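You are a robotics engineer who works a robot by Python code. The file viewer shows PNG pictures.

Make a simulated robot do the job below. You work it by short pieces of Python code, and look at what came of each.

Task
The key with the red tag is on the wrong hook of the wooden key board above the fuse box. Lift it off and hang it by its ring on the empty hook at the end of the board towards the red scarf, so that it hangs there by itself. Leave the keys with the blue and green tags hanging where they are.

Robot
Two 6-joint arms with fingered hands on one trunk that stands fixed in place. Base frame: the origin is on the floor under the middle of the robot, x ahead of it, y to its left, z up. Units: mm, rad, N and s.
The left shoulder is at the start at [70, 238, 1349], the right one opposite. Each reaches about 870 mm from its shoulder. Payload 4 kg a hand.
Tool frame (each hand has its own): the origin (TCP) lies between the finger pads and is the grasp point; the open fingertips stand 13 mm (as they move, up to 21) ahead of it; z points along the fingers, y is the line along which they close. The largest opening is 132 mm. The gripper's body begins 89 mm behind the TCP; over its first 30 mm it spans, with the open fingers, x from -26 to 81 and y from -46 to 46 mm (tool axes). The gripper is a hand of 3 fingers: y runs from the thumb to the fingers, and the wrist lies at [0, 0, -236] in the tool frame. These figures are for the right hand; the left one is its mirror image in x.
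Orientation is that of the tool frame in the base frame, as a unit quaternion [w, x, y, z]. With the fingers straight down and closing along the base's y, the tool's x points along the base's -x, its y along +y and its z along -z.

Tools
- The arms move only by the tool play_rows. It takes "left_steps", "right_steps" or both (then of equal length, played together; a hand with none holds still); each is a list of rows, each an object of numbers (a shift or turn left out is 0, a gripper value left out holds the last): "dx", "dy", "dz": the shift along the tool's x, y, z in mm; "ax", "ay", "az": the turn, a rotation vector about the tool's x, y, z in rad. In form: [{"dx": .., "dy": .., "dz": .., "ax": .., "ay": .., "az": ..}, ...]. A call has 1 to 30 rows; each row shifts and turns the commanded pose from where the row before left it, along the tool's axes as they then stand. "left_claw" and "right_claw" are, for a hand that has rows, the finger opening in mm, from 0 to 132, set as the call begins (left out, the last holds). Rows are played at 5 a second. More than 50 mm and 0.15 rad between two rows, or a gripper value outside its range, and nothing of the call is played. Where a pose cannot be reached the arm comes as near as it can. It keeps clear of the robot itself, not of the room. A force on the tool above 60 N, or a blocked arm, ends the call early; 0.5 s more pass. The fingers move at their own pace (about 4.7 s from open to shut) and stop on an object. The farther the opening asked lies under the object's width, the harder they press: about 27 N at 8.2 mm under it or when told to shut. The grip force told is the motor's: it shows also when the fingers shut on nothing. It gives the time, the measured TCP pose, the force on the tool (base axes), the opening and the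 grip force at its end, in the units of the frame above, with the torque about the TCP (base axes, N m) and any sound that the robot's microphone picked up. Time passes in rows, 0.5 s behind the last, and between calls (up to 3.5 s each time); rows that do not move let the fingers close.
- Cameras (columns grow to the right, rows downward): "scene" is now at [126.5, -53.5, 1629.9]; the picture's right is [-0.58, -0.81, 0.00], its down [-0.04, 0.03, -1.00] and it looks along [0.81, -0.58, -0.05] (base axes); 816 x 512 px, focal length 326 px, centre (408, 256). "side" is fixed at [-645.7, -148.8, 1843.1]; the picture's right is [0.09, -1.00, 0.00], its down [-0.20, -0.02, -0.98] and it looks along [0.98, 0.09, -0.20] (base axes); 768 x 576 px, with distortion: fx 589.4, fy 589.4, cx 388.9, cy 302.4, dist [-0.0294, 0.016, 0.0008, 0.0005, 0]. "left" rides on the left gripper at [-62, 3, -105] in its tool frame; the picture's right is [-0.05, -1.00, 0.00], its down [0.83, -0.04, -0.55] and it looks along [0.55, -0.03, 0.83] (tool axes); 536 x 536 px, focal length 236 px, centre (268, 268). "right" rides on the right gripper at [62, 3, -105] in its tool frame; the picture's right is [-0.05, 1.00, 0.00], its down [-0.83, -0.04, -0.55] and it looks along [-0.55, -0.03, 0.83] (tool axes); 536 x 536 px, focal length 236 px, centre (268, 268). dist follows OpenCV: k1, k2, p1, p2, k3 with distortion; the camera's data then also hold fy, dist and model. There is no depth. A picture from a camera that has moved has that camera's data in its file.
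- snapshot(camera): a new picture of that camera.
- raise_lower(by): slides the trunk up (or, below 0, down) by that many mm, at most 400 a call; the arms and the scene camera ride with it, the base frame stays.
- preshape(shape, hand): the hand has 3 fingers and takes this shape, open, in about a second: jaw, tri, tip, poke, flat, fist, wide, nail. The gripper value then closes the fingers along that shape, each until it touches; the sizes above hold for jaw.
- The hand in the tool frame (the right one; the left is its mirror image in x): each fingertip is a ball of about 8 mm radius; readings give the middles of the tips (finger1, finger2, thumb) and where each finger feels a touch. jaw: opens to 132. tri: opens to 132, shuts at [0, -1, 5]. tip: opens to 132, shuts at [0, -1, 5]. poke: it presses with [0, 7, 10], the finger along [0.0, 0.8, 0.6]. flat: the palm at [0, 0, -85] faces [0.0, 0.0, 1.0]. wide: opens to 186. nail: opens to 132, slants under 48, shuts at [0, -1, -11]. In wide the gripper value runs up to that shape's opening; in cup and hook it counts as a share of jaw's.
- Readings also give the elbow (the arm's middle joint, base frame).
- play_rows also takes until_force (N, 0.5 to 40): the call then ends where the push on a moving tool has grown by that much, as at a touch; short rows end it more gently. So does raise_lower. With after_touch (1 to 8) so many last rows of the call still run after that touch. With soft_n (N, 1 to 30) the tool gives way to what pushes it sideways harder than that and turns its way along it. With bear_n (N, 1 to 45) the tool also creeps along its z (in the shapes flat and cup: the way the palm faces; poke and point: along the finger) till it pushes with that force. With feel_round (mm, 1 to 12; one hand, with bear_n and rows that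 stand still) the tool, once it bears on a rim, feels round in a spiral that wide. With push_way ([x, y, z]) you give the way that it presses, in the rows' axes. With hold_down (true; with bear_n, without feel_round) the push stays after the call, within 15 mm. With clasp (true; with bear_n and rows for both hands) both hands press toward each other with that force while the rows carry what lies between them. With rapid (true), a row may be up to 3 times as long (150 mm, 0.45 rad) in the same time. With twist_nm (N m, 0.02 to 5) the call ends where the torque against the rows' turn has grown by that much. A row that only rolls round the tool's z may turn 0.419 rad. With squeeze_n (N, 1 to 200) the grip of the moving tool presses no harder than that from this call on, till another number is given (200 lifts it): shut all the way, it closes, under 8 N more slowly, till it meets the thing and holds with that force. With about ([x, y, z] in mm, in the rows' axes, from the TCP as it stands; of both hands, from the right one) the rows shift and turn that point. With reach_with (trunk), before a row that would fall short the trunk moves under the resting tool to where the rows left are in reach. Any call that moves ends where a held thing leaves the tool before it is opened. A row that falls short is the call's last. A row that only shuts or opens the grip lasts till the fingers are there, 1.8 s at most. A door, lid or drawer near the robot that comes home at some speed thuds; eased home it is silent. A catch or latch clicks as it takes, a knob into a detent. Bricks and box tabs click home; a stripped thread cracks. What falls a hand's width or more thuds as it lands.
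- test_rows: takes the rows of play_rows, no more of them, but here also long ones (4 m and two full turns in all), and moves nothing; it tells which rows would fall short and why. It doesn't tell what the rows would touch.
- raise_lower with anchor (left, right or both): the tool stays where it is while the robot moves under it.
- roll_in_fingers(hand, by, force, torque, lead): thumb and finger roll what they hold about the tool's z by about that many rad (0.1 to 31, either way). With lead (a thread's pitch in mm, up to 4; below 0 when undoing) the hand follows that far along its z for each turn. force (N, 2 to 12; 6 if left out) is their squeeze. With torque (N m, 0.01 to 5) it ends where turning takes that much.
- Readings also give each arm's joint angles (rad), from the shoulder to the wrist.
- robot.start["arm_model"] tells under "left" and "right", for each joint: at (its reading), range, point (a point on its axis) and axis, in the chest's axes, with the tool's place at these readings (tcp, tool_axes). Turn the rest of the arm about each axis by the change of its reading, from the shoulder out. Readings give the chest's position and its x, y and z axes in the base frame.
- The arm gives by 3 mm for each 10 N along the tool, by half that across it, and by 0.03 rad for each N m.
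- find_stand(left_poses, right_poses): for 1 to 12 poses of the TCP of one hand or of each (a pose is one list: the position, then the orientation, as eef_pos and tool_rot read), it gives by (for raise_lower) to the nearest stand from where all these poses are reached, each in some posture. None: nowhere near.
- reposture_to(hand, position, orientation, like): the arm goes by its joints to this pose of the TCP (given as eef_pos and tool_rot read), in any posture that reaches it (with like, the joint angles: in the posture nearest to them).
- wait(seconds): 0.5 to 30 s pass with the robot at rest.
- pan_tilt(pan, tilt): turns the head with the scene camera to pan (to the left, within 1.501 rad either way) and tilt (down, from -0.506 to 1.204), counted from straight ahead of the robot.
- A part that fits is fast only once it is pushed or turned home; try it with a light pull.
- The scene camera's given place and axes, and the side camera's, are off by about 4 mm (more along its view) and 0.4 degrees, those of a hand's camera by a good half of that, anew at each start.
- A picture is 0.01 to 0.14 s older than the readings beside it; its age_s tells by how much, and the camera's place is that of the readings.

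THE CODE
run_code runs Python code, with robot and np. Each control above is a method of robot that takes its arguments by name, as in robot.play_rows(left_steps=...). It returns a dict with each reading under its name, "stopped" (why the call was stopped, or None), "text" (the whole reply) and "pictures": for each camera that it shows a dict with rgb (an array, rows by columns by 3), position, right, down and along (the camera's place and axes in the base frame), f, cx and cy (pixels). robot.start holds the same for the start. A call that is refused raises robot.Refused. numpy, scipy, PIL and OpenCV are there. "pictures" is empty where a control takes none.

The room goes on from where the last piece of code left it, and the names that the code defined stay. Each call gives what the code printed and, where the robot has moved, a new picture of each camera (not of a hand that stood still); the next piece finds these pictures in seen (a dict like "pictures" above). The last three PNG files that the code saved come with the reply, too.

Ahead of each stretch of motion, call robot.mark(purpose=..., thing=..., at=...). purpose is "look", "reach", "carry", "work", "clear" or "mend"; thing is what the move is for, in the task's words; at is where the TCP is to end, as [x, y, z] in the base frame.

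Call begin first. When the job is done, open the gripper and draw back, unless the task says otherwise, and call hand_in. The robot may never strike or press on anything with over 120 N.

Request:
begin()

```text
The code runs in /workdir/runs/start0.
t: 0.0
left_eef_pos: [323.2, 497.5, 1493.4]
left_tool_rot: [0.0, 0.0, 1.0, 0.0]
left_contact_force: [0.7, -0.8, 0.4]
left_wrist_torque: [-0.02, 0.03, 0.01]
left_gripper_width: 132.1
left_grip_force: 0.0
left_shape: jaw
left_fingertips: [[-12.8, 74.3, 5.4], [12.3, 74.3, 5.2], [0.1, -74.4, 4.2]]
left_joint angles: [0.239, 2.449, 0.0, 1.393, -0.73, 1.944, -1.693]
left_elbow: [42.1, 442.6, 1595.1]
right_eef_pos: [314.0, -325.9, 1333.5]
right_tool_rot: [-0.001, 0.001, 1.0, 0.0]
right_contact_force: [-0.1, 0.4, 0.4]
right_wrist_torque: [-0.02, -0.01, 0.03]
right_gripper_width: 131.8
right_grip_force: 0.2
right_shape: jaw
right_fingertips: [[12.3, 73.8, 4.7], [-12.1, 75.0, 5.0], [-0.1, -74.8, 4.5]]
right_joint angles: [0.332, 2.543, 0.0, 2.208, -0.576, 1.367, 1.92]
right_elbow: [10.8, -418.8, 1608.4]
trunk travel left (down, up): [-794.0, 146.0]
chest position: [1.6, 1.1, 1348.5]
chest axes: [[1.0, 0.0, -0.001], [0.0, 1.0, -0.0003], [0.001, 0.0003, 1.0]]
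head pan, tilt: [-0.625, 0.047]
at 0 s; pictures: scene, right, left, side
```

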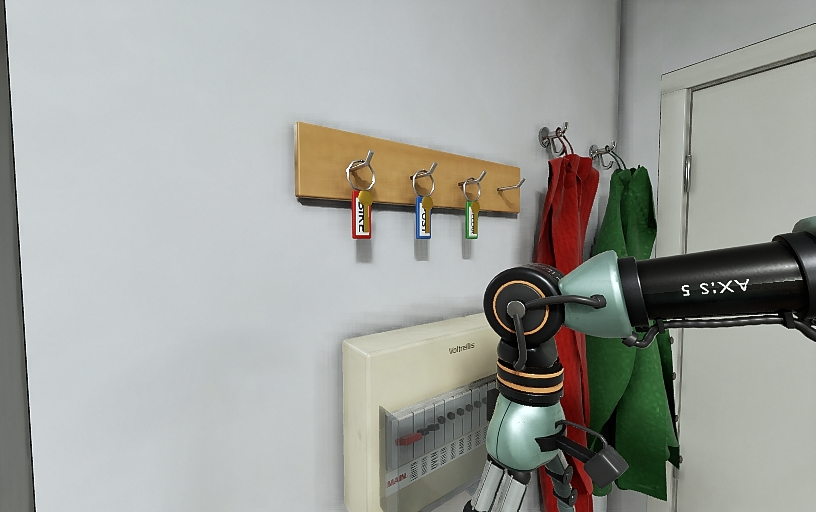

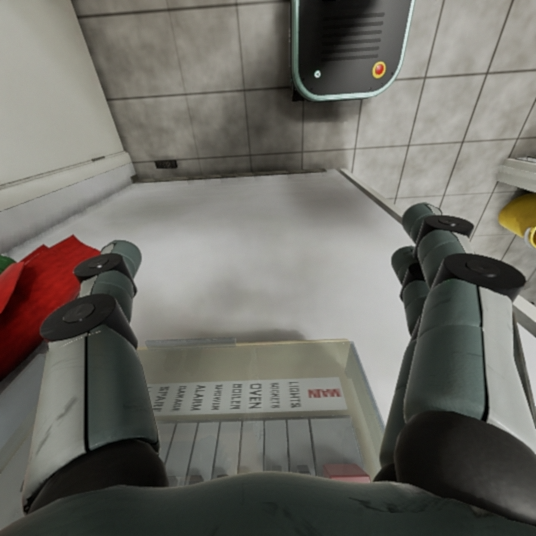

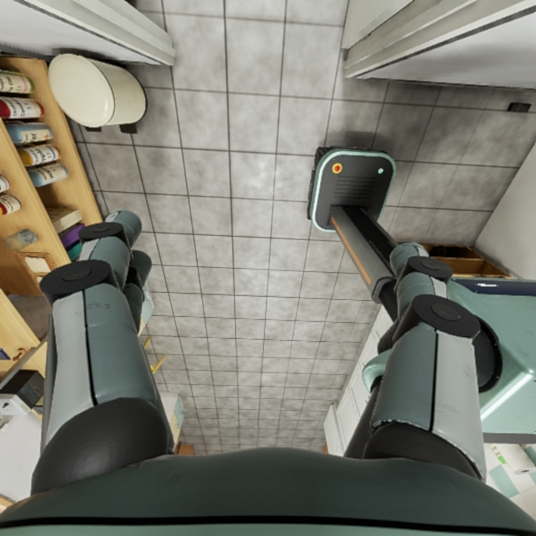

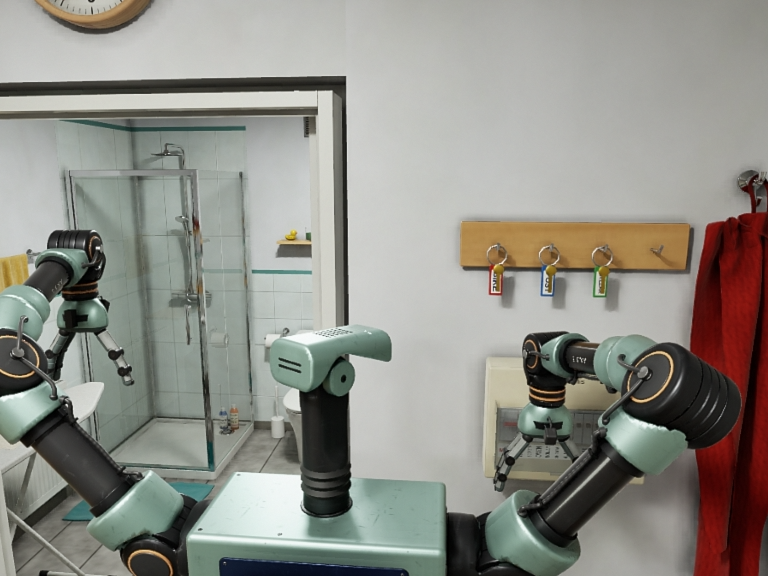

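```python
from PIL import Image
import cv2
print(robot.start.keys())
P=robot.start['pictures']
for k,v in P.items():
    print(k,{a:b for a,b in v.items() if a!='rgb'})
def crop(p,box,s,name):
    im=Image.fromarray(p['rgb']).crop(box)
    im=im.resize((im.width*s,im.height*s),Image.BICUBIC); im.save(name)
crop(P['scene'],(320,130,540,260),6,'a.png')
crop(P['side'],(470,220,690,320),6,'b.png')
print(robot.start['arm_model'])
```

```text
dict_keys(['stopped', 'text', 't', 'left_eef_pos', 'left_tool_rot', 'left_contact_force', 'left_wrist_torque', 'left_gripper_width', 'left_grip_force', 'left_shape', 'left_fingertips', 'left_joint angles', 'left_elbow', 'right_eef_pos', 'right_tool_rot', 'right_contact_force', 'right_wrist_torque', 'right_gripper_width', 'right_grip_force', 'right_shape', 'right_fingertips', 'right_joint angles', 'right_elbow', 'trunk travel left (down, up)', 'chest position', 'chest axes', 'head pan, tilt', 'pictures', 'arm_model'])
scene {'position': array([ 126.5,  -53.5, 1629.9]), 'right': array([-0.585 , -0.811 ,  0.0009]), 'down': array([-0.0394,  0.0274, -0.9988]), 'along': array([ 0.8101, -0.5844, -0.048 ]), 'f': 325.8, 'cx': 408.0, 'cy': 256.0, 'age_s': 0.128}
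right {'position': array([ 252.9, -321.9, 1437.1]), 'right': array([5.180e-02, 9.986e-01, 6.000e-04]), 'down': array([ 0.8311, -0.0435,  0.5545]), 'along': array([ 0.5537, -0.0282, -0.8322]), 'f': 236.5, 'cx': 268.0, 'cy': 268.0, 'age_s': 0.107}
left {'position': array([ 385.3,  501.2, 1598.7]), 'right': array([ 5.160e-02, -9.986e-01,  3.000e-04]), 'down': array([-0.8301, -0.0427,  0.556 ]), 'along': array([-0.5553, -0.0289, -0.8311]), 'f': 236.5, 'cx': 268.0, 'cy': 268.0, 'age_s': 0.112}
side {'position': array([-645.7, -148.8, 1843.1]), 'right': array([ 0.0948, -0.9955,  0.    ]), 'down': array([-0.1988, -0.0189, -0.9799]), 'along': array([ 0.9754,  0.0929, -0.1997]), 'f': 589.4, 'cx': 388.9, 'cy': 302.4, 'fy': 589.4, 'dist': array([-0.0294,  0.016 ,  0.0008,  0.0005,  0.    ]), 'model': 'radial', 'age_s': 0.114}
{'left': {'at': [0.23841, 2.44817, 0.0, 1.3933, -0.73007, 1.9436, -1.69227], 'range': [[-1.15192, 2.96706], [-0.40143, 2.56563], [0.0, 0.0], [0.03491, 2.51327], [-2.86234, 2.86234], [-2.00713, 2.00713], [-3.00197, 3.00197]], 'point': [[68.6, 167.4, 0.6], [68.6, 237.2, 0.6], [51.1, 298.7, 72.5], [39.2, 442.0, 247.2], [122.0, 472.2, 304.9], [320.2, 496.4, 383.2], [320.3, 496.4, 328.2]], 'axis': [[0.0, -1.0, -0.0003], [0.9715, -0.0001, 0.2371], [0.0, 0.0, 0.0], [0.1515, 0.7693, -0.6206], [-0.924, -0.1127, -0.3653], [-0.1212, 0.9926, 0.0003], [-0.0012, -0.0004, 1.0]], 'slides': [False, False, False, False, False, False, False], 'tcp': [320.5, 496.5, 146.9], 'tool_axes': [[-1.0, -0.0001, -0.0012], [-0.0001, 1.0, 0.0004], [0.0012, 0.0004, -1.0]]}, 'right': {'at': [0.33214, 2.54294, 0.0, 2.20732, -0.57509, 1.36729, 1.91986], 'range': [[-1.15192, 2.96706], [-0.40143, 2.56563], [0.0, 0.0], [0.03491, 2.51327], [-2.86234, 2.86234], [-2.00713, 2.00713], [-3.00197, 3.00197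]], 'point': [[68.6, -168.3, 0.4], [68.6, -238.1, 0.4], [42.6, -292.3, 75.5], [10.3, -418.9, 260.4], [113.5, -398.6, 264.7], [311.0, -326.7, 221.6], [311.1, -326.7, 166.6]], 'axis': [[0.0, -1.0, -0.0003], [-0.945, 0.0001, -0.3271], [0.0, 0.0, 0.0], [-0.1843, 0.8259, 0.5328], [0.9206, 0.335, -0.2008], [-0.342, 0.9397, 0.0], [0.0012, 0.0005, -1.0]], 'slides': [False, False, False, False, False, False, False], 'tcp': [311.3, -326.6, -14.7], 'tool_axes': [[-1.0, 0.0001, -0.0012], [0.0001, 1.0, 0.0005], [0.0012, 0.0005, -1.0]]}}
at 0 s; pictures: a.png, b.png
```

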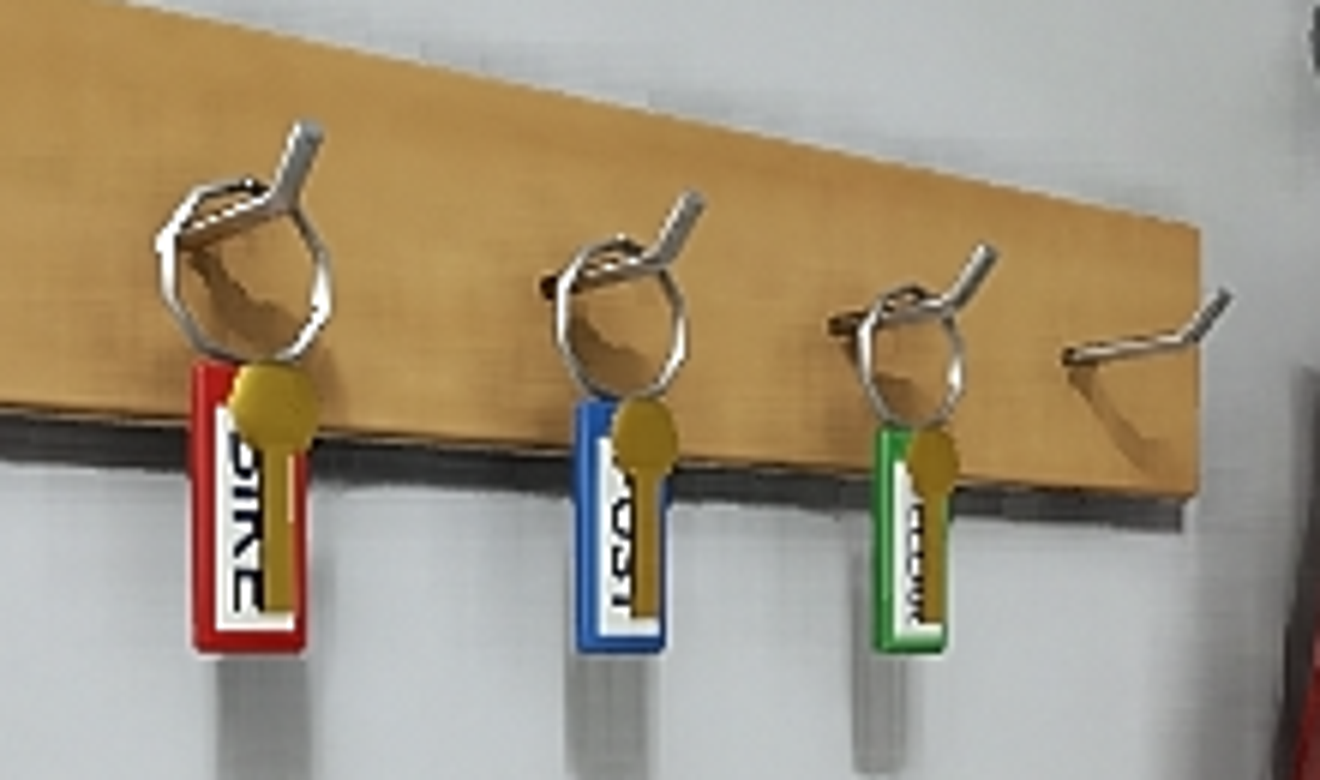

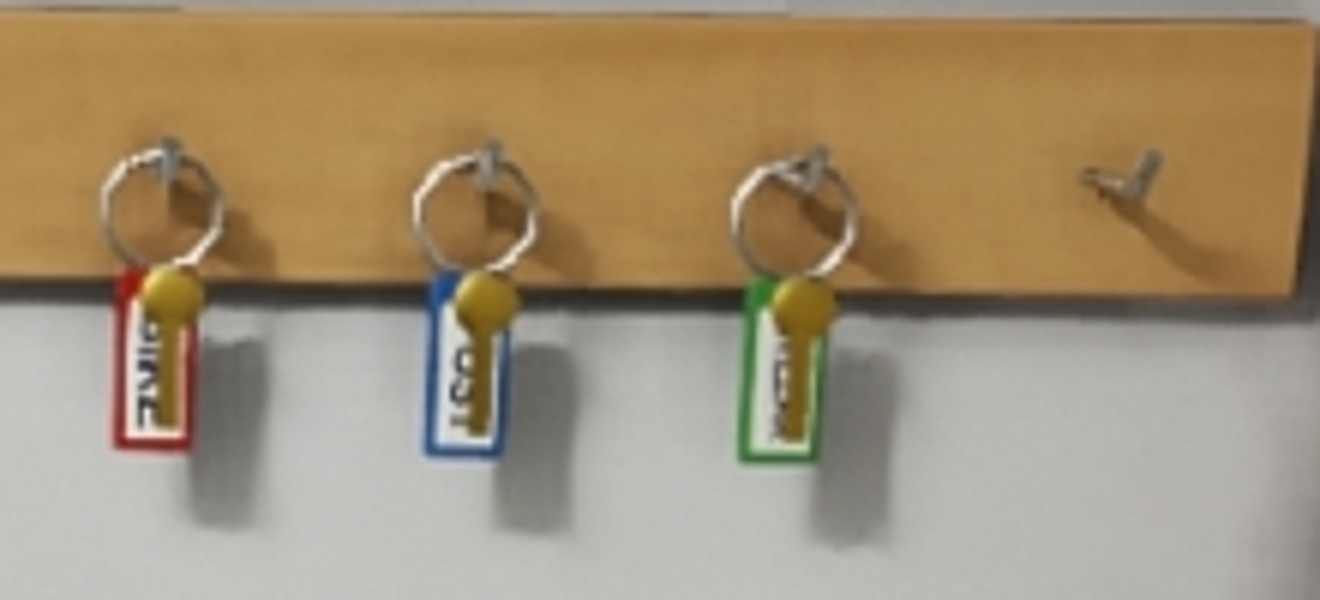

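```python
def ray(p,u,v):
    x=(u-p['cx'])/p['f']; y=(v-p['cy'])/p.get('fy',p['f'])
    if 'dist' in p:
        K=np.array([[p['f'],0,p['cx']],[0,p['fy'],p['cy']],[0,0,1]])
        x,y=cv2.undistortPoints(np.array([[[u,v]]],float),K,np.array(p['dist']))[0,0]
    d=p['along']+x*p['right']+y*p['down']
    return np.array(p['position'],float),d/np.linalg.norm(d)
def tri(rs):
    A=np.zeros((3,3));b=np.zeros(3)
    for o,d in rs:
        M=np.eye(3)-np.outer(d,d);A+=M;b+=M@o
    X=np.linalg.solve(A,b)
    return X,[round(float(np.linalg.norm(np.cross(X-o,d))),1) for o,d in rs]
def proj(p,X):
    d=np.array(X,float)-p['position']
    x=d@p['right']/(d@p['along']);y=d@p['down']/(d@p['along'])
    if 'dist' in p:
        k1,k2,p1,p2,k3=p['dist'];r=x*x+y*y
        x,y=x*(1+k1*r+k2*r*r)+2*p1*x*y+p2*(r+2*x*x),y*(1+k1*r+k2*r*r)+p1*(r+2*y*y)+2*p2*x*y
    return np.array([p['cx']+p['f']*x,p['cy']+p.get('fy',p['f'])*y])
np.set_printoptions(precision=2,suppress=True)
pts={'tip1':((308,125),(171,141)),'bend1':((282,203),(168,176)),
'tip2':((695,197),(492,146)),'bend2':((657,263),(487,182)),
'tip3':((988,250),(822,150)),'bend3':((950,306),(812,186)),
'tip4':((1225,293),(1154,154)),'bend4':((1189,340),(1137,194)),'base4':((1068,357),(1088,177)),
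'redBL':((194,654),(113,450)),'redBR':((308,652),(192,453)),'redTL':((192,362),(119,268)),
'keyhead':((275,405),(173,297)),'ring1':((245,272),(162,209)),'ring2':((622,320),(476,214)),'ring3':((911,358),(795,219)),
'blueBL':((578,654),(423,458)),'greenBL':((876,654),(738,463)),
'boardTR':((1199,228),(1316,22)),'boardBR':((1196,495),(1295,297))}
T={}
for k,(a,b) in pts.items():
    X,e=tri([ray(P['scene'],320+a[0]/6,130+a[1]/6),ray(P['side'],470+b[0]/6,220+b[1]/6)])
    T[k]=X;print(k,X,e)
for a,b in [((298.5,122),(462,222)),((299.5,196),(461,266)),((362,354),(487,362))]:
    print(tri([ray(P['scene'],*a),ray(P['side'],*b)]))
crop(P['scene'],(335,140,395,250),10,'a.png')
crop(P['side'],(475,235,525,305),14,'b.png')
```

```text
tip1 [ 465.96 -246.77 1733.19] [2.1, 2.1]
bend1 [ 478.44 -247.55 1720.75] [1.9, 1.9]
tip2 [ 465.03 -345.   1732.78] [1.8, 1.8]
bend2 [ 479.89 -346.52 1720.36] [2.2, 2.2]
tip3 [ 466.55 -444.64 1733.05] [2.2, 2.2]
bend3 [ 480.13 -445.92 1720.73] [2.5, 2.5]
tip4 [ 465.5  -543.23 1733.02] [2.0, 2.0]
bend4 [ 476.48 -542.79 1720.37] [2.9, 2.9]
base4 [ 519.17 -542.13 1720.8 ] [2.9, 2.9]
redBL [ 494.54 -234.91 1629.87] [1.8, 1.8]
redBR [ 491.2  -259.93 1630.17] [2.0, 2.0]
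redTL [ 492.76 -234.38 1689.5 ] [1.9, 1.9]
keyhead [ 488.65 -251.36 1681.32] [2.2, 2.2]
ring1 [ 493.12 -247.09 1708.91] [2.3, 2.3]
ring2 [ 491.91 -345.78 1708.86] [2.2, 2.2]
ring3 [ 492.74 -444.83 1708.79] [2.4, 2.4]
blueBL [ 493.47 -333.78 1629.74] [2.2, 2.2]
greenBL [ 493.48 -433.05 1630.03] [2.2, 2.2]
boardTR [ 521.38 -609.11 1769.73] [2.0, 2.0]
boardBR [ 522.16 -611.26 1682.59] [2.6, 2.6]
(array([ 520.44, -179.53, 1768.47]), [1.9, 1.9])
(array([ 523.12, -179.99, 1681.73]), [1.9, 1.9])
(array([ 471.43, -234.4 , 1496.4 ]), [2.8, 2.8])
at 0 s; pictures: a.png, b.png
```

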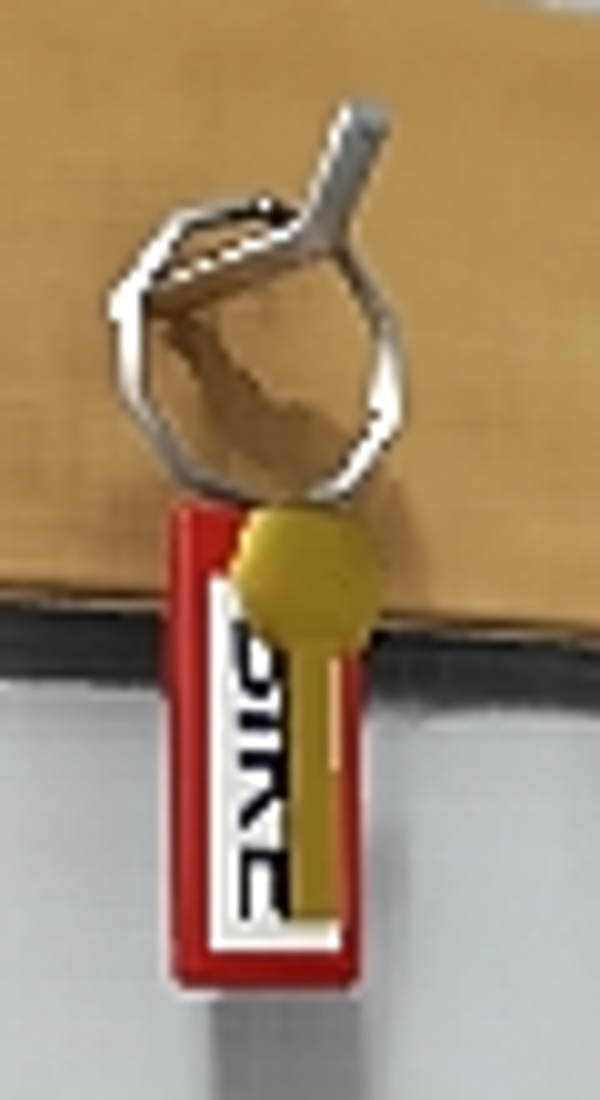

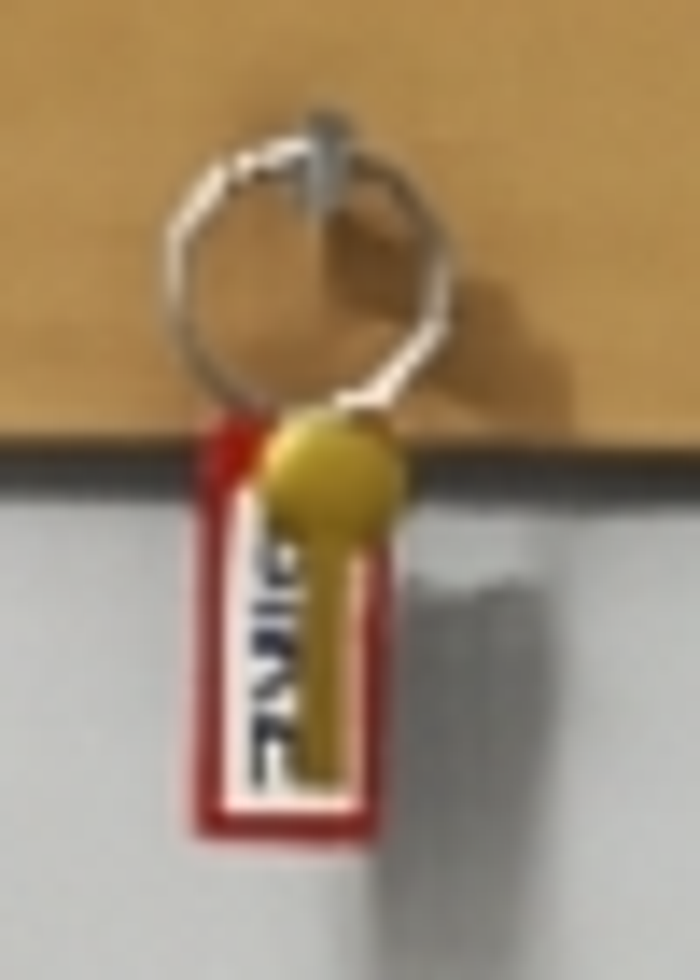

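```python
from scipy.spatial.transform import Rotation as Rot, Slerp
def q2R(q): return Rot.from_quat([q[1],q[2],q[3],q[0]])
def R2q(R):
    q=R.as_quat(); return [float(q[3]),float(q[0]),float(q[1]),float(q[2])]
RG=Rot.from_matrix(np.array([[0,0,-1],[0,1,0],[1,0,0]],float).T)
print(R2q(RG))
def rows_from(p0,R0,poses):
    rows=[];p=np.array(p0,float);R=R0
    for p1,R1 in poses:
        d=R.inv().apply(np.array(p1,float)-p);a=(R.inv()*R1).as_rotvec()
        rows.append(dict(zip(['dx','dy','dz','ax','ay','az'],map(float,[*d,*a]))))
        p=np.array(p1,float);R=R1
    return rows
def ease(n,k=0.25):
    t=(np.arange(n)+.5)/n
    v=np.minimum(1,np.minimum(t,1-t)/k); s=np.cumsum(v); return np.clip(s/s[-1],0,1)
def line(p0,R0,p1,R1,n):
    sl=Slerp([0,1],Rot.concatenate([R0,R1]))
    return [(np.array(p0)*(1-s)+np.array(p1)*s,sl(s)) for s in ease(n)]
st=robot.start
p0=np.array(st['right_eef_pos']);R0=q2R(st['right_tool_rot'])
pre=np.array([435,-247,1656.])
path=line(p0,R0,pre,RG,16)
rows=rows_from(p0,R0,path)
print(robot.test_rows(right_steps=rows)['text'])
more=[(np.array(p,float),RG) for p in [[489,-247,1656],[489,-247,1668],[455,-247,1682],[430,-247,1682],[430,-350,1682],[430,-450,1682],[430,-543,1682],[460,-543,1682],[489,-543,1668],[489,-543,1656],[400,-543,1650]]]
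print(robot.test_rows(right_steps=rows_from(p0,R0,path+more))['text'])
print(robot.find_stand(right_poses=[[*map(float,p),*R2q(R)] for p,R in more])['text'])
M=st['arm_model']['right']
def fk(q):
    Rm=np.eye(3);t=np.zeros(3);pts=[]
    for i in range(7):
        pt=np.array(M['point'][i]);ax=np.array(M['axis'][i])
        pts.append(Rm@pt+t)
        if np.linalg.norm(ax)<.5: continue
        r=Rot.from_rotvec(ax/np.linalg.norm(ax)*(q[i]-M['at'][i])).as_matrix()
        t=Rm@(pt-r@pt)+t;Rm=Rm@r
    c=np.array(st['chest position'])
    return Rm@np.array(M['tcp'])+t+c,Rot.from_matrix(Rm@np.array(M['tool_axes']).T),[x+c for x in pts]
from scipy.optimize import least_squares
q=np.array(M['at'])
for p,R in path+more:
    def f(x):
        a,b,_=fk(x);return np.r_[a-p,300*(b*R.inv()).as_rotvec(),x[2]]
    q=least_squares(f,q).x
    print(p,q,fk(q)[2][3])
```

```text
[0.7071067811865475, 0.0, 0.7071067811865475, 0.0]
right hand would fall short: row 3, 4, 5, 6, 7, 8, 9, 10, 11, 12, 14 (row 3: joint 2 at its end (1 is at the shoulder); short by 17.0 mm and 0.07 rad; the last pose is in reach with the trunk moved by -250.0 mm; with reach_with the robot looks for a place from which the rows are in reach)
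right fingertips at the last pose, as now bent (base frame): [[437.0, -173.0, 1644.0], [437.0, -173.0, 1668.0], [437.0, -322.0, 1656.0]]
right hand would fall short: row 3, 4, 5, 6, 7, 8, 9, 10, 11, 12, 13, 14, 15, 16, 17, 18, 19, 20, 21, 27 (row 3: joint 2 at its end (1 is at the shoulder); short by 17.0 mm and 0.07 rad; the last pose is in reach with the trunk moved by -50.0 mm; with reach_with the robot looks for a place from which the rows are in reach)
right fingertips at the last pose, as now bent (base frame): [[403.0, -469.0, 1638.0], [403.0, -469.0, 1662.0], [402.0, -618.0, 1650.0]]
by: None
[ 315.26 -325.08 1336.86] [ 0.34  2.55  0.    2.2  -0.57  1.36  1.91] [  10.32 -415.2  1610.33]
[ 319.04 -322.61 1346.94] [ 0.37  2.57  0.    2.2  -0.56  1.34  1.9 ] [   0.72 -409.76 1611.6 ]
[ 325.34 -318.5  1363.73] [ 0.42  2.61 -0.    2.2  -0.54  1.3   1.89] [ -14.61 -400.58 1612.98]
[ 334.17 -312.75 1387.25] [ 0.48  2.65 -0.    2.19 -0.51  1.24  1.87] [ -34.51 -387.73 1613.49]
[ 344.25 -306.17 1414.12] [ 0.54  2.7  -0.    2.19 -0.47  1.17  1.84] [ -54.88 -373.4  1612.41]
[ 354.33 -299.6  1441.  ] [ 0.6   2.75  0.    2.18 -0.45  1.09  1.82] [ -72.63 -359.69 1610.12]
[ 364.42 -293.02 1467.88] [ 0.65  2.79 -0.    2.18 -0.42  0.99  1.81] [ -87.78 -346.64 1607.18]
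[ 374.5  -286.45 1494.75] [ 0.69  2.83 -0.    2.19 -0.4   0.89  1.8 ] [-100.33 -334.14 1604.19]
[ 384.58 -279.88 1521.62] [ 0.72  2.87 -0.    2.19 -0.38  0.78  1.79] [-110.27 -322.01 1601.67]
[ 394.67 -273.3  1548.5 ] [ 0.74  2.91  0.    2.2  -0.36  0.66  1.79] [-117.53 -309.98 1600.14]
[ 404.75 -266.73 1575.38] [ 0.75  2.95  0.    2.21 -0.35  0.52  1.8 ] [-121.94 -297.78 1600.05]
[ 414.83 -260.15 1602.25] [ 0.75  2.99 -0.    2.22 -0.35  0.38  1.82] [-123.23 -285.16 1601.8 ]
[ 423.66 -254.4  1625.77] [ 0.74  3.03 -0.    2.23 -0.38  0.24  1.87] [-121.5  -273.65 1605.02]
[ 429.96 -250.29 1642.56] [ 0.72  3.05 -0.    2.23 -0.46  0.14  1.97] [-118.46 -265.16 1608.33]
[ 433.74 -247.82 1652.64] [ 0.71  3.07  0.    2.23 -0.63  0.08  2.15] [-115.87 -259.98 1610.7 ]
[ 435. -247. 1656.] [ 0.71  3.08  0.    2.23 -0.77  0.06  2.29] [-114.87 -258.24 1611.55]
[ 489. -247. 1656.] [ 0.52  3.09 -0.    2.14 -2.62  0.06  4.14] [ -63.75 -255.27 1641.15]
[ 489. -247. 1668.] [ 0.52  3.09 -0.    2.1  -2.    0.03  3.52] [ -63.02 -254.17 1641.55]
[ 455. -247. 1682.] [ 0.62  3.09 -0.    2.11  5.92  0.09 -4.39] [ -93.11 -254.43 1625.88]
[ 430. -247. 1682.] [ 0.71  3.08  0.    2.15  6.    0.13 -4.48] [-115.16 -255.44 1611.56]
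[ 430. -350. 1682.] [ 0.76  2.51 -0.    2.08  5.03  0.44 -3.97] [ -87.45 -425.65 1556.85]
[ 430. -450. 1682.] [ 0.89  2.06 -0.    1.92  4.9   0.77 -4.27] [ -28.14 -520.05 1466.8 ]
[ 430. -543. 1682.] [ 1.    1.82  0.    1.68  4.89  0.97 -4.58] [  20.52 -547.86 1416.64]
[ 460. -543. 1682.] [ 0.81  1.94  0.    1.64  5.02  0.78 -4.62] [   6.59 -535.6  1451.26]
[ 489. -543. 1668.] [ 0.71  1.95 -0.    1.64  5.02  0.69 -4.62] [  15.1  -534.74 1458.45]
[ 489. -543. 1656.] [ 0.79  1.84 -0.    1.67  4.88  0.77 -4.57] [  29.61 -545.72 1430.93]
[ 400. -543. 1650.] [ 1.28  1.57 -0.    1.72  4.67  1.33 -4.56] [  78.81 -557.62 1377.5 ]
at 0 s; pictures: scene, side
```

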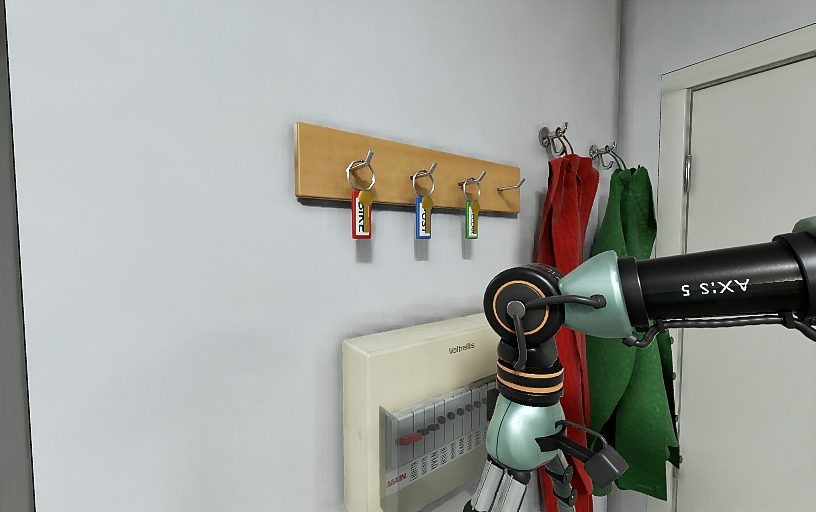

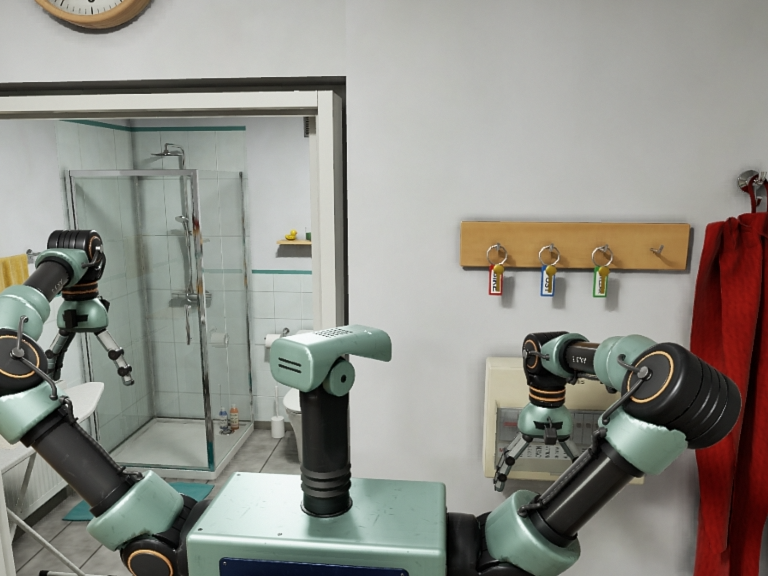

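```python
rng=np.array(M['range']);idx=[0,1,3,4,5,6]
def full(x):
    q=np.zeros(7);q[idx]=x;return q
def ik(p,R,q0,h=0,bound=True):
    def f(x):
        a,b,_=fk(full(x));return np.r_[a+[0,0,h]-p,300*(b*R.inv()).as_rotvec()]
    if bound: r=least_squares(f,np.clip(q0[idx],rng[idx,0]+1e-3,rng[idx,1]-1e-3),bounds=(rng[idx,0],rng[idx,1]),max_nfev=60)
    else: r=least_squares(f,q0[idx],max_nfev=60)
    return full(r.x),np.linalg.norm(r.fun)
RU=RG*Rot.from_rotvec([0,0,np.pi])
rs=np.random.RandomState(0)
def allik(p,R,h,n=14):
    S=[]
    for i in range(n):
        q,e=ik(p,R,rs.uniform(rng[:,0],rng[:,1]),h)
        if e<.5 and not any(np.abs(q-s).max()<.05 for s in S):S.append(q)
    return S
for h in [146,0,-100,-200]:
    for nm,R in [('camdown',RG),('camup',RU)]:
        for s in allik(np.array([489,-247,1656.]),R,h): print(h,nm,s,fk(s)[2][3]+[0,0,h])
```

```text
-200 camdown [ 2.14  0.02  0.    1.32  0.02 -1.89 -1.58] [ 323.74 -244.42 1347.21]
-200 camup [ 2.14  0.02  0.    1.32  0.02 -1.89  1.56] [ 323.77 -244.4  1347.18]
at 0 s; pictures: none, as the robot has not moved
```

```python
job=[[430,-247,1656],[489,-247,1656],[489,-247,1668],[455,-247,1682],[435,-247,1682],[435,-350,1682],[435,-450,1682],[435,-543,1682],[460,-543,1682],[489,-543,1668],[489,-543,1656],[400,-543,1650]]
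for h in [-100,-140,-160,-180,-200,-220]:
    print(h)
    q=np.array([2.14,.02,0,1.32,.02,-1.89,-1.58])
    for p in job:
        q,e=ik(np.array(p,float),RG,q,h,bound=False);print('  ',p,q,round(e,1))
```

```text
-100
   [430, -247, 1656] [ 1.92  0.04  0.    1.87  0.05 -2.22 -1.56] 0.0
   [489, -247, 1656] [ 1.84  0.04  0.    1.78  0.04 -2.05 -1.56] 0.0
   [489, -247, 1668] [ 1.87  0.03  0.    1.73  0.04 -2.04 -1.57] 0.0
   [455, -247, 1682] [ 1.95  0.03  0.    1.73  0.04 -2.11 -1.57] 0.0
   [435, -247, 1682] [ 1.98  0.03  0.    1.76  0.04 -2.17 -1.56] 0.0
   [435, -350, 1682] [ 1.98  0.37  0.    1.7   0.4  -2.09 -1.52] 0.0
   [435, -450, 1682] [ 1.99  0.63  0.    1.53  0.62 -1.96 -1.59] 0.0
   [435, -543, 1682] [ 2.05  0.77  0.    1.28  0.69 -1.84 -1.78] 0.0
   [460, -543, 1682] [ 2.03  0.75  0.    1.24  0.67 -1.78 -1.8 ] 0.0
   [489, -543, 1668] [ 1.95  0.75  0.    1.25  0.7  -1.72 -1.79] 0.0
   [489, -543, 1656] [ 1.9   0.79  0.    1.31  0.75 -1.71 -1.76] 0.0
   [400, -543, 1650] [ 1.94  0.92  0.    1.46  0.89 -1.87 -1.66] 0.0
-140
   [430, -247, 1656] [ 2.03  0.03  0.    1.7   0.03 -2.16 -1.57] 0.0
   [489, -247, 1656] [ 1.95  0.03  0.    1.61  0.03 -2.   -1.57] 0.0
   [489, -247, 1668] [ 1.99  0.03  0.    1.56  0.03 -1.98 -1.57] 0.0
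   [455, -247, 1682] [ 2.07  0.03  0.    1.55  0.03 -2.05 -1.57] 0.0
   [435, -247, 1682] [ 2.09  0.03  0.    1.58  0.03 -2.1  -1.57] 0.0
   [435, -350, 1682] [ 2.1   0.31  0.    1.52  0.3  -2.05 -1.59] 0.0
   [435, -450, 1682] [ 2.13  0.53  0.    1.35  0.48 -1.94 -1.69] 0.0
   [435, -543, 1682] [ 2.24  0.66  0.    1.07  0.52 -1.82 -1.88] 0.0
   [460, -543, 1682] [ 2.22  0.64  0.    1.02  0.51 -1.76 -1.89] 0.0
   [489, -543, 1668] [ 2.14  0.65  0.    1.04  0.54 -1.7  -1.88] 0.0
   [489, -543, 1656] [ 2.08  0.68  0.    1.11  0.59 -1.71 -1.86] 0.0
   [400, -543, 1650] [ 2.13  0.77  0.    1.29  0.68 -1.92 -1.78] 0.0
-160
   [430, -247, 1656] [ 2.08  0.03  0.    1.61  0.03 -2.13 -1.57] 0.0
   [489, -247, 1656] [ 2.01  0.03  0.    1.52  0.03 -1.97 -1.57] 0.0
   [489, -247, 1668] [ 2.05  0.03  0.    1.47  0.02 -1.95 -1.57] 0.0
   [455, -247, 1682] [ 2.13  0.03  0.    1.45  0.02 -2.01 -1.57] 0.0
   [435, -247, 1682] [ 2.15  0.03  0.    1.48  0.02 -2.06 -1.57] 0.0
   [435, -350, 1682] [ 2.16  0.29  0.    1.42  0.26 -2.02 -1.62] 0.0
   [435, -450, 1682] [ 2.21  0.49  0.    1.24  0.41 -1.91 -1.73] 0.0
   [435, -543, 1682] [ 2.33  0.61  0.    0.94  0.44 -1.78 -1.93] 0.0
   [460, -543, 1682] [ 2.32  0.6   0.    0.89  0.43 -1.72 -1.94] 0.0
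   [489, -543, 1668] [ 2.24  0.61  0.    0.91  0.47 -1.67 -1.93] 0.0
   [489, -543, 1656] [ 2.18  0.63  0.    1.    0.51 -1.69 -1.9 ] 0.0
   [400, -543, 1650] [ 2.22  0.71  0.    1.18  0.59 -1.91 -1.84] 0.0
-180
   [430, -247, 1656] [ 2.14  0.03  0.    1.52  0.03 -2.09 -1.57] 0.0
   [489, -247, 1656] [ 2.08  0.03  0.    1.43  0.02 -1.93 -1.58] 0.0
   [489, -247, 1668] [ 2.11  0.02  0.    1.36  0.02 -1.91 -1.58] 0.0
   [455, -247, 1682] [ 2.19  0.02  0.    1.35  0.02 -1.97 -1.58] 0.0
   [435, -247, 1682] [ 2.21  0.02  0.    1.38  0.02 -2.02 -1.58] 0.0
   [435, -350, 1682] [ 2.23  0.27  0.    1.31  0.23 -1.98 -1.64] 0.0
   [435, -450, 1682] [ 2.29  0.46  0.    1.12  0.35 -1.88 -1.77] 0.0
   [435, -543, 1682] [ 2.44  0.57  0.    0.78  0.36 -1.73 -1.97] 0.0
   [460, -543, 1682] [ 2.44  0.56  0.    0.71  0.35 -1.66 -1.98] 0.0
   [489, -543, 1668] [ 2.35  0.57  0.    0.76  0.39 -1.62 -1.97] 0.0
   [489, -543, 1656] [ 2.28  0.59  0.    0.86  0.44 -1.65 -1.95] 0.0
   [400, -543, 1650] [ 2.31  0.66  0.    1.07  0.5  -1.89 -1.89] 0.0
-200
   [430, -247, 1656] [ 2.2   0.02  0.    1.42  0.02 -2.05 -1.58] 0.0
   [489, -247, 1656] [ 2.14  0.02  0.    1.32  0.02 -1.89 -1.58] 0.0
   [489, -247, 1668] [ 2.18  0.02  0.    1.25  0.02 -1.86 -1.58] 0.0
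   [455, -247, 1682] [ 2.26  0.02  0.    1.23  0.02 -1.92 -1.58] 0.0
   [435, -247, 1682] [ 2.28  0.02  0.    1.26  0.02 -1.97 -1.58] 0.0
   [435, -350, 1682] [ 2.3   0.25  0.    1.19  0.19 -1.93 -1.67] 0.0
   [435, -450, 1682] [ 2.37  0.42  0.    0.99  0.3  -1.83 -1.81] 0.0
   [435, -543, 1682] [ 2.59  0.53  0.    0.56  0.27 -1.64 -2.02] 0.0
   [460, -543, 1682] [ 2.61  0.52  0.    0.44  0.25 -1.54 -2.03] 0.0
   [489, -543, 1668] [ 2.5   0.53  0.    0.53  0.3  -1.53 -2.02] 0.0
   [489, -543, 1656] [ 2.41  0.55  0.    0.68  0.36 -1.59 -1.99] 0.0
   [400, -543, 1650] [ 2.41  0.61  0.    0.94  0.41 -1.85 -1.93] 0.0
-220
   [430, -247, 1656] [ 2.26  0.02  0.    1.31  0.02 -2.   -1.58] 0.0
   [489, -247, 1656] [ 2.21  0.02  0.    1.21  0.02 -1.85 -1.58] 0.0
   [489, -247, 1668] [ 2.25  0.02  0.    1.13  0.02 -1.81 -1.58] 0.0
   [455, -247, 1682] [ 2.33  0.02  0.    1.11  0.02 -1.87 -1.58] 0.0
   [435, -247, 1682] [ 2.35  0.02  0.    1.14  0.02 -1.92 -1.58] 0.0
   [435, -350, 1682] [ 2.37  0.23  0.    1.06  0.16 -1.87 -1.69] 0.0
   [435, -450, 1682] [ 2.47  0.39  0.    0.83  0.24 -1.76 -1.84] 0.0
   [435, -543, 1682] [ 2.81  0.5   0.    0.19  0.16 -1.45 -2.06] 4.9
   [460, -543, 1682] [ 2.76  0.49  0.    0.19  0.18 -1.41 -2.06] 9.3
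   [489, -543, 1668] [ 2.71  0.5   0.    0.19  0.2  -1.36 -2.07] 5.9
   [489, -543, 1656] [ 2.6   0.51  0.    0.37  0.26 -1.46 -2.05] 0.0
   [400, -543, 1650] [ 2.52  0.57  0.    0.77  0.33 -1.79 -1.98] 0.0
at 0 s; pictures: none, as the robot has not moved
```

```python
crop(P['scene'],(320,300,560,512),4,'a.png')
crop(P['side'],(470,340,690,500),5,'b.png')
crop(P['right'],(120,310,420,500),4,'c.png')
def onx(p,u,v,x):
    o,d=ray(p,u,v);return o+d*(x-o[0])/d[0]
def onz(p,u,v,z):
    o,d=ray(p,u,v);return o+d*(z-o[2])/d[2]
print(onz(P['right'],135,182,0),onz(P['right'],325,171,0))
print(tri([ray(P['scene'],396,480),ray(P['right'],324,393)]))
print(tri([ray(P['scene'],410,438),ray(P['right'],343,471)]))
```

```text
[  561.88 -1119.48    -0.  ] [558.52  -9.49   0.  ]
(array([ 468.67, -281.37, 1319.58]), [1.7, 1.7])
(array([ 442.98, -284.98, 1384.87]), [0.5, 0.5])
at 0 s; pictures: a.png, b.png, c.png
```

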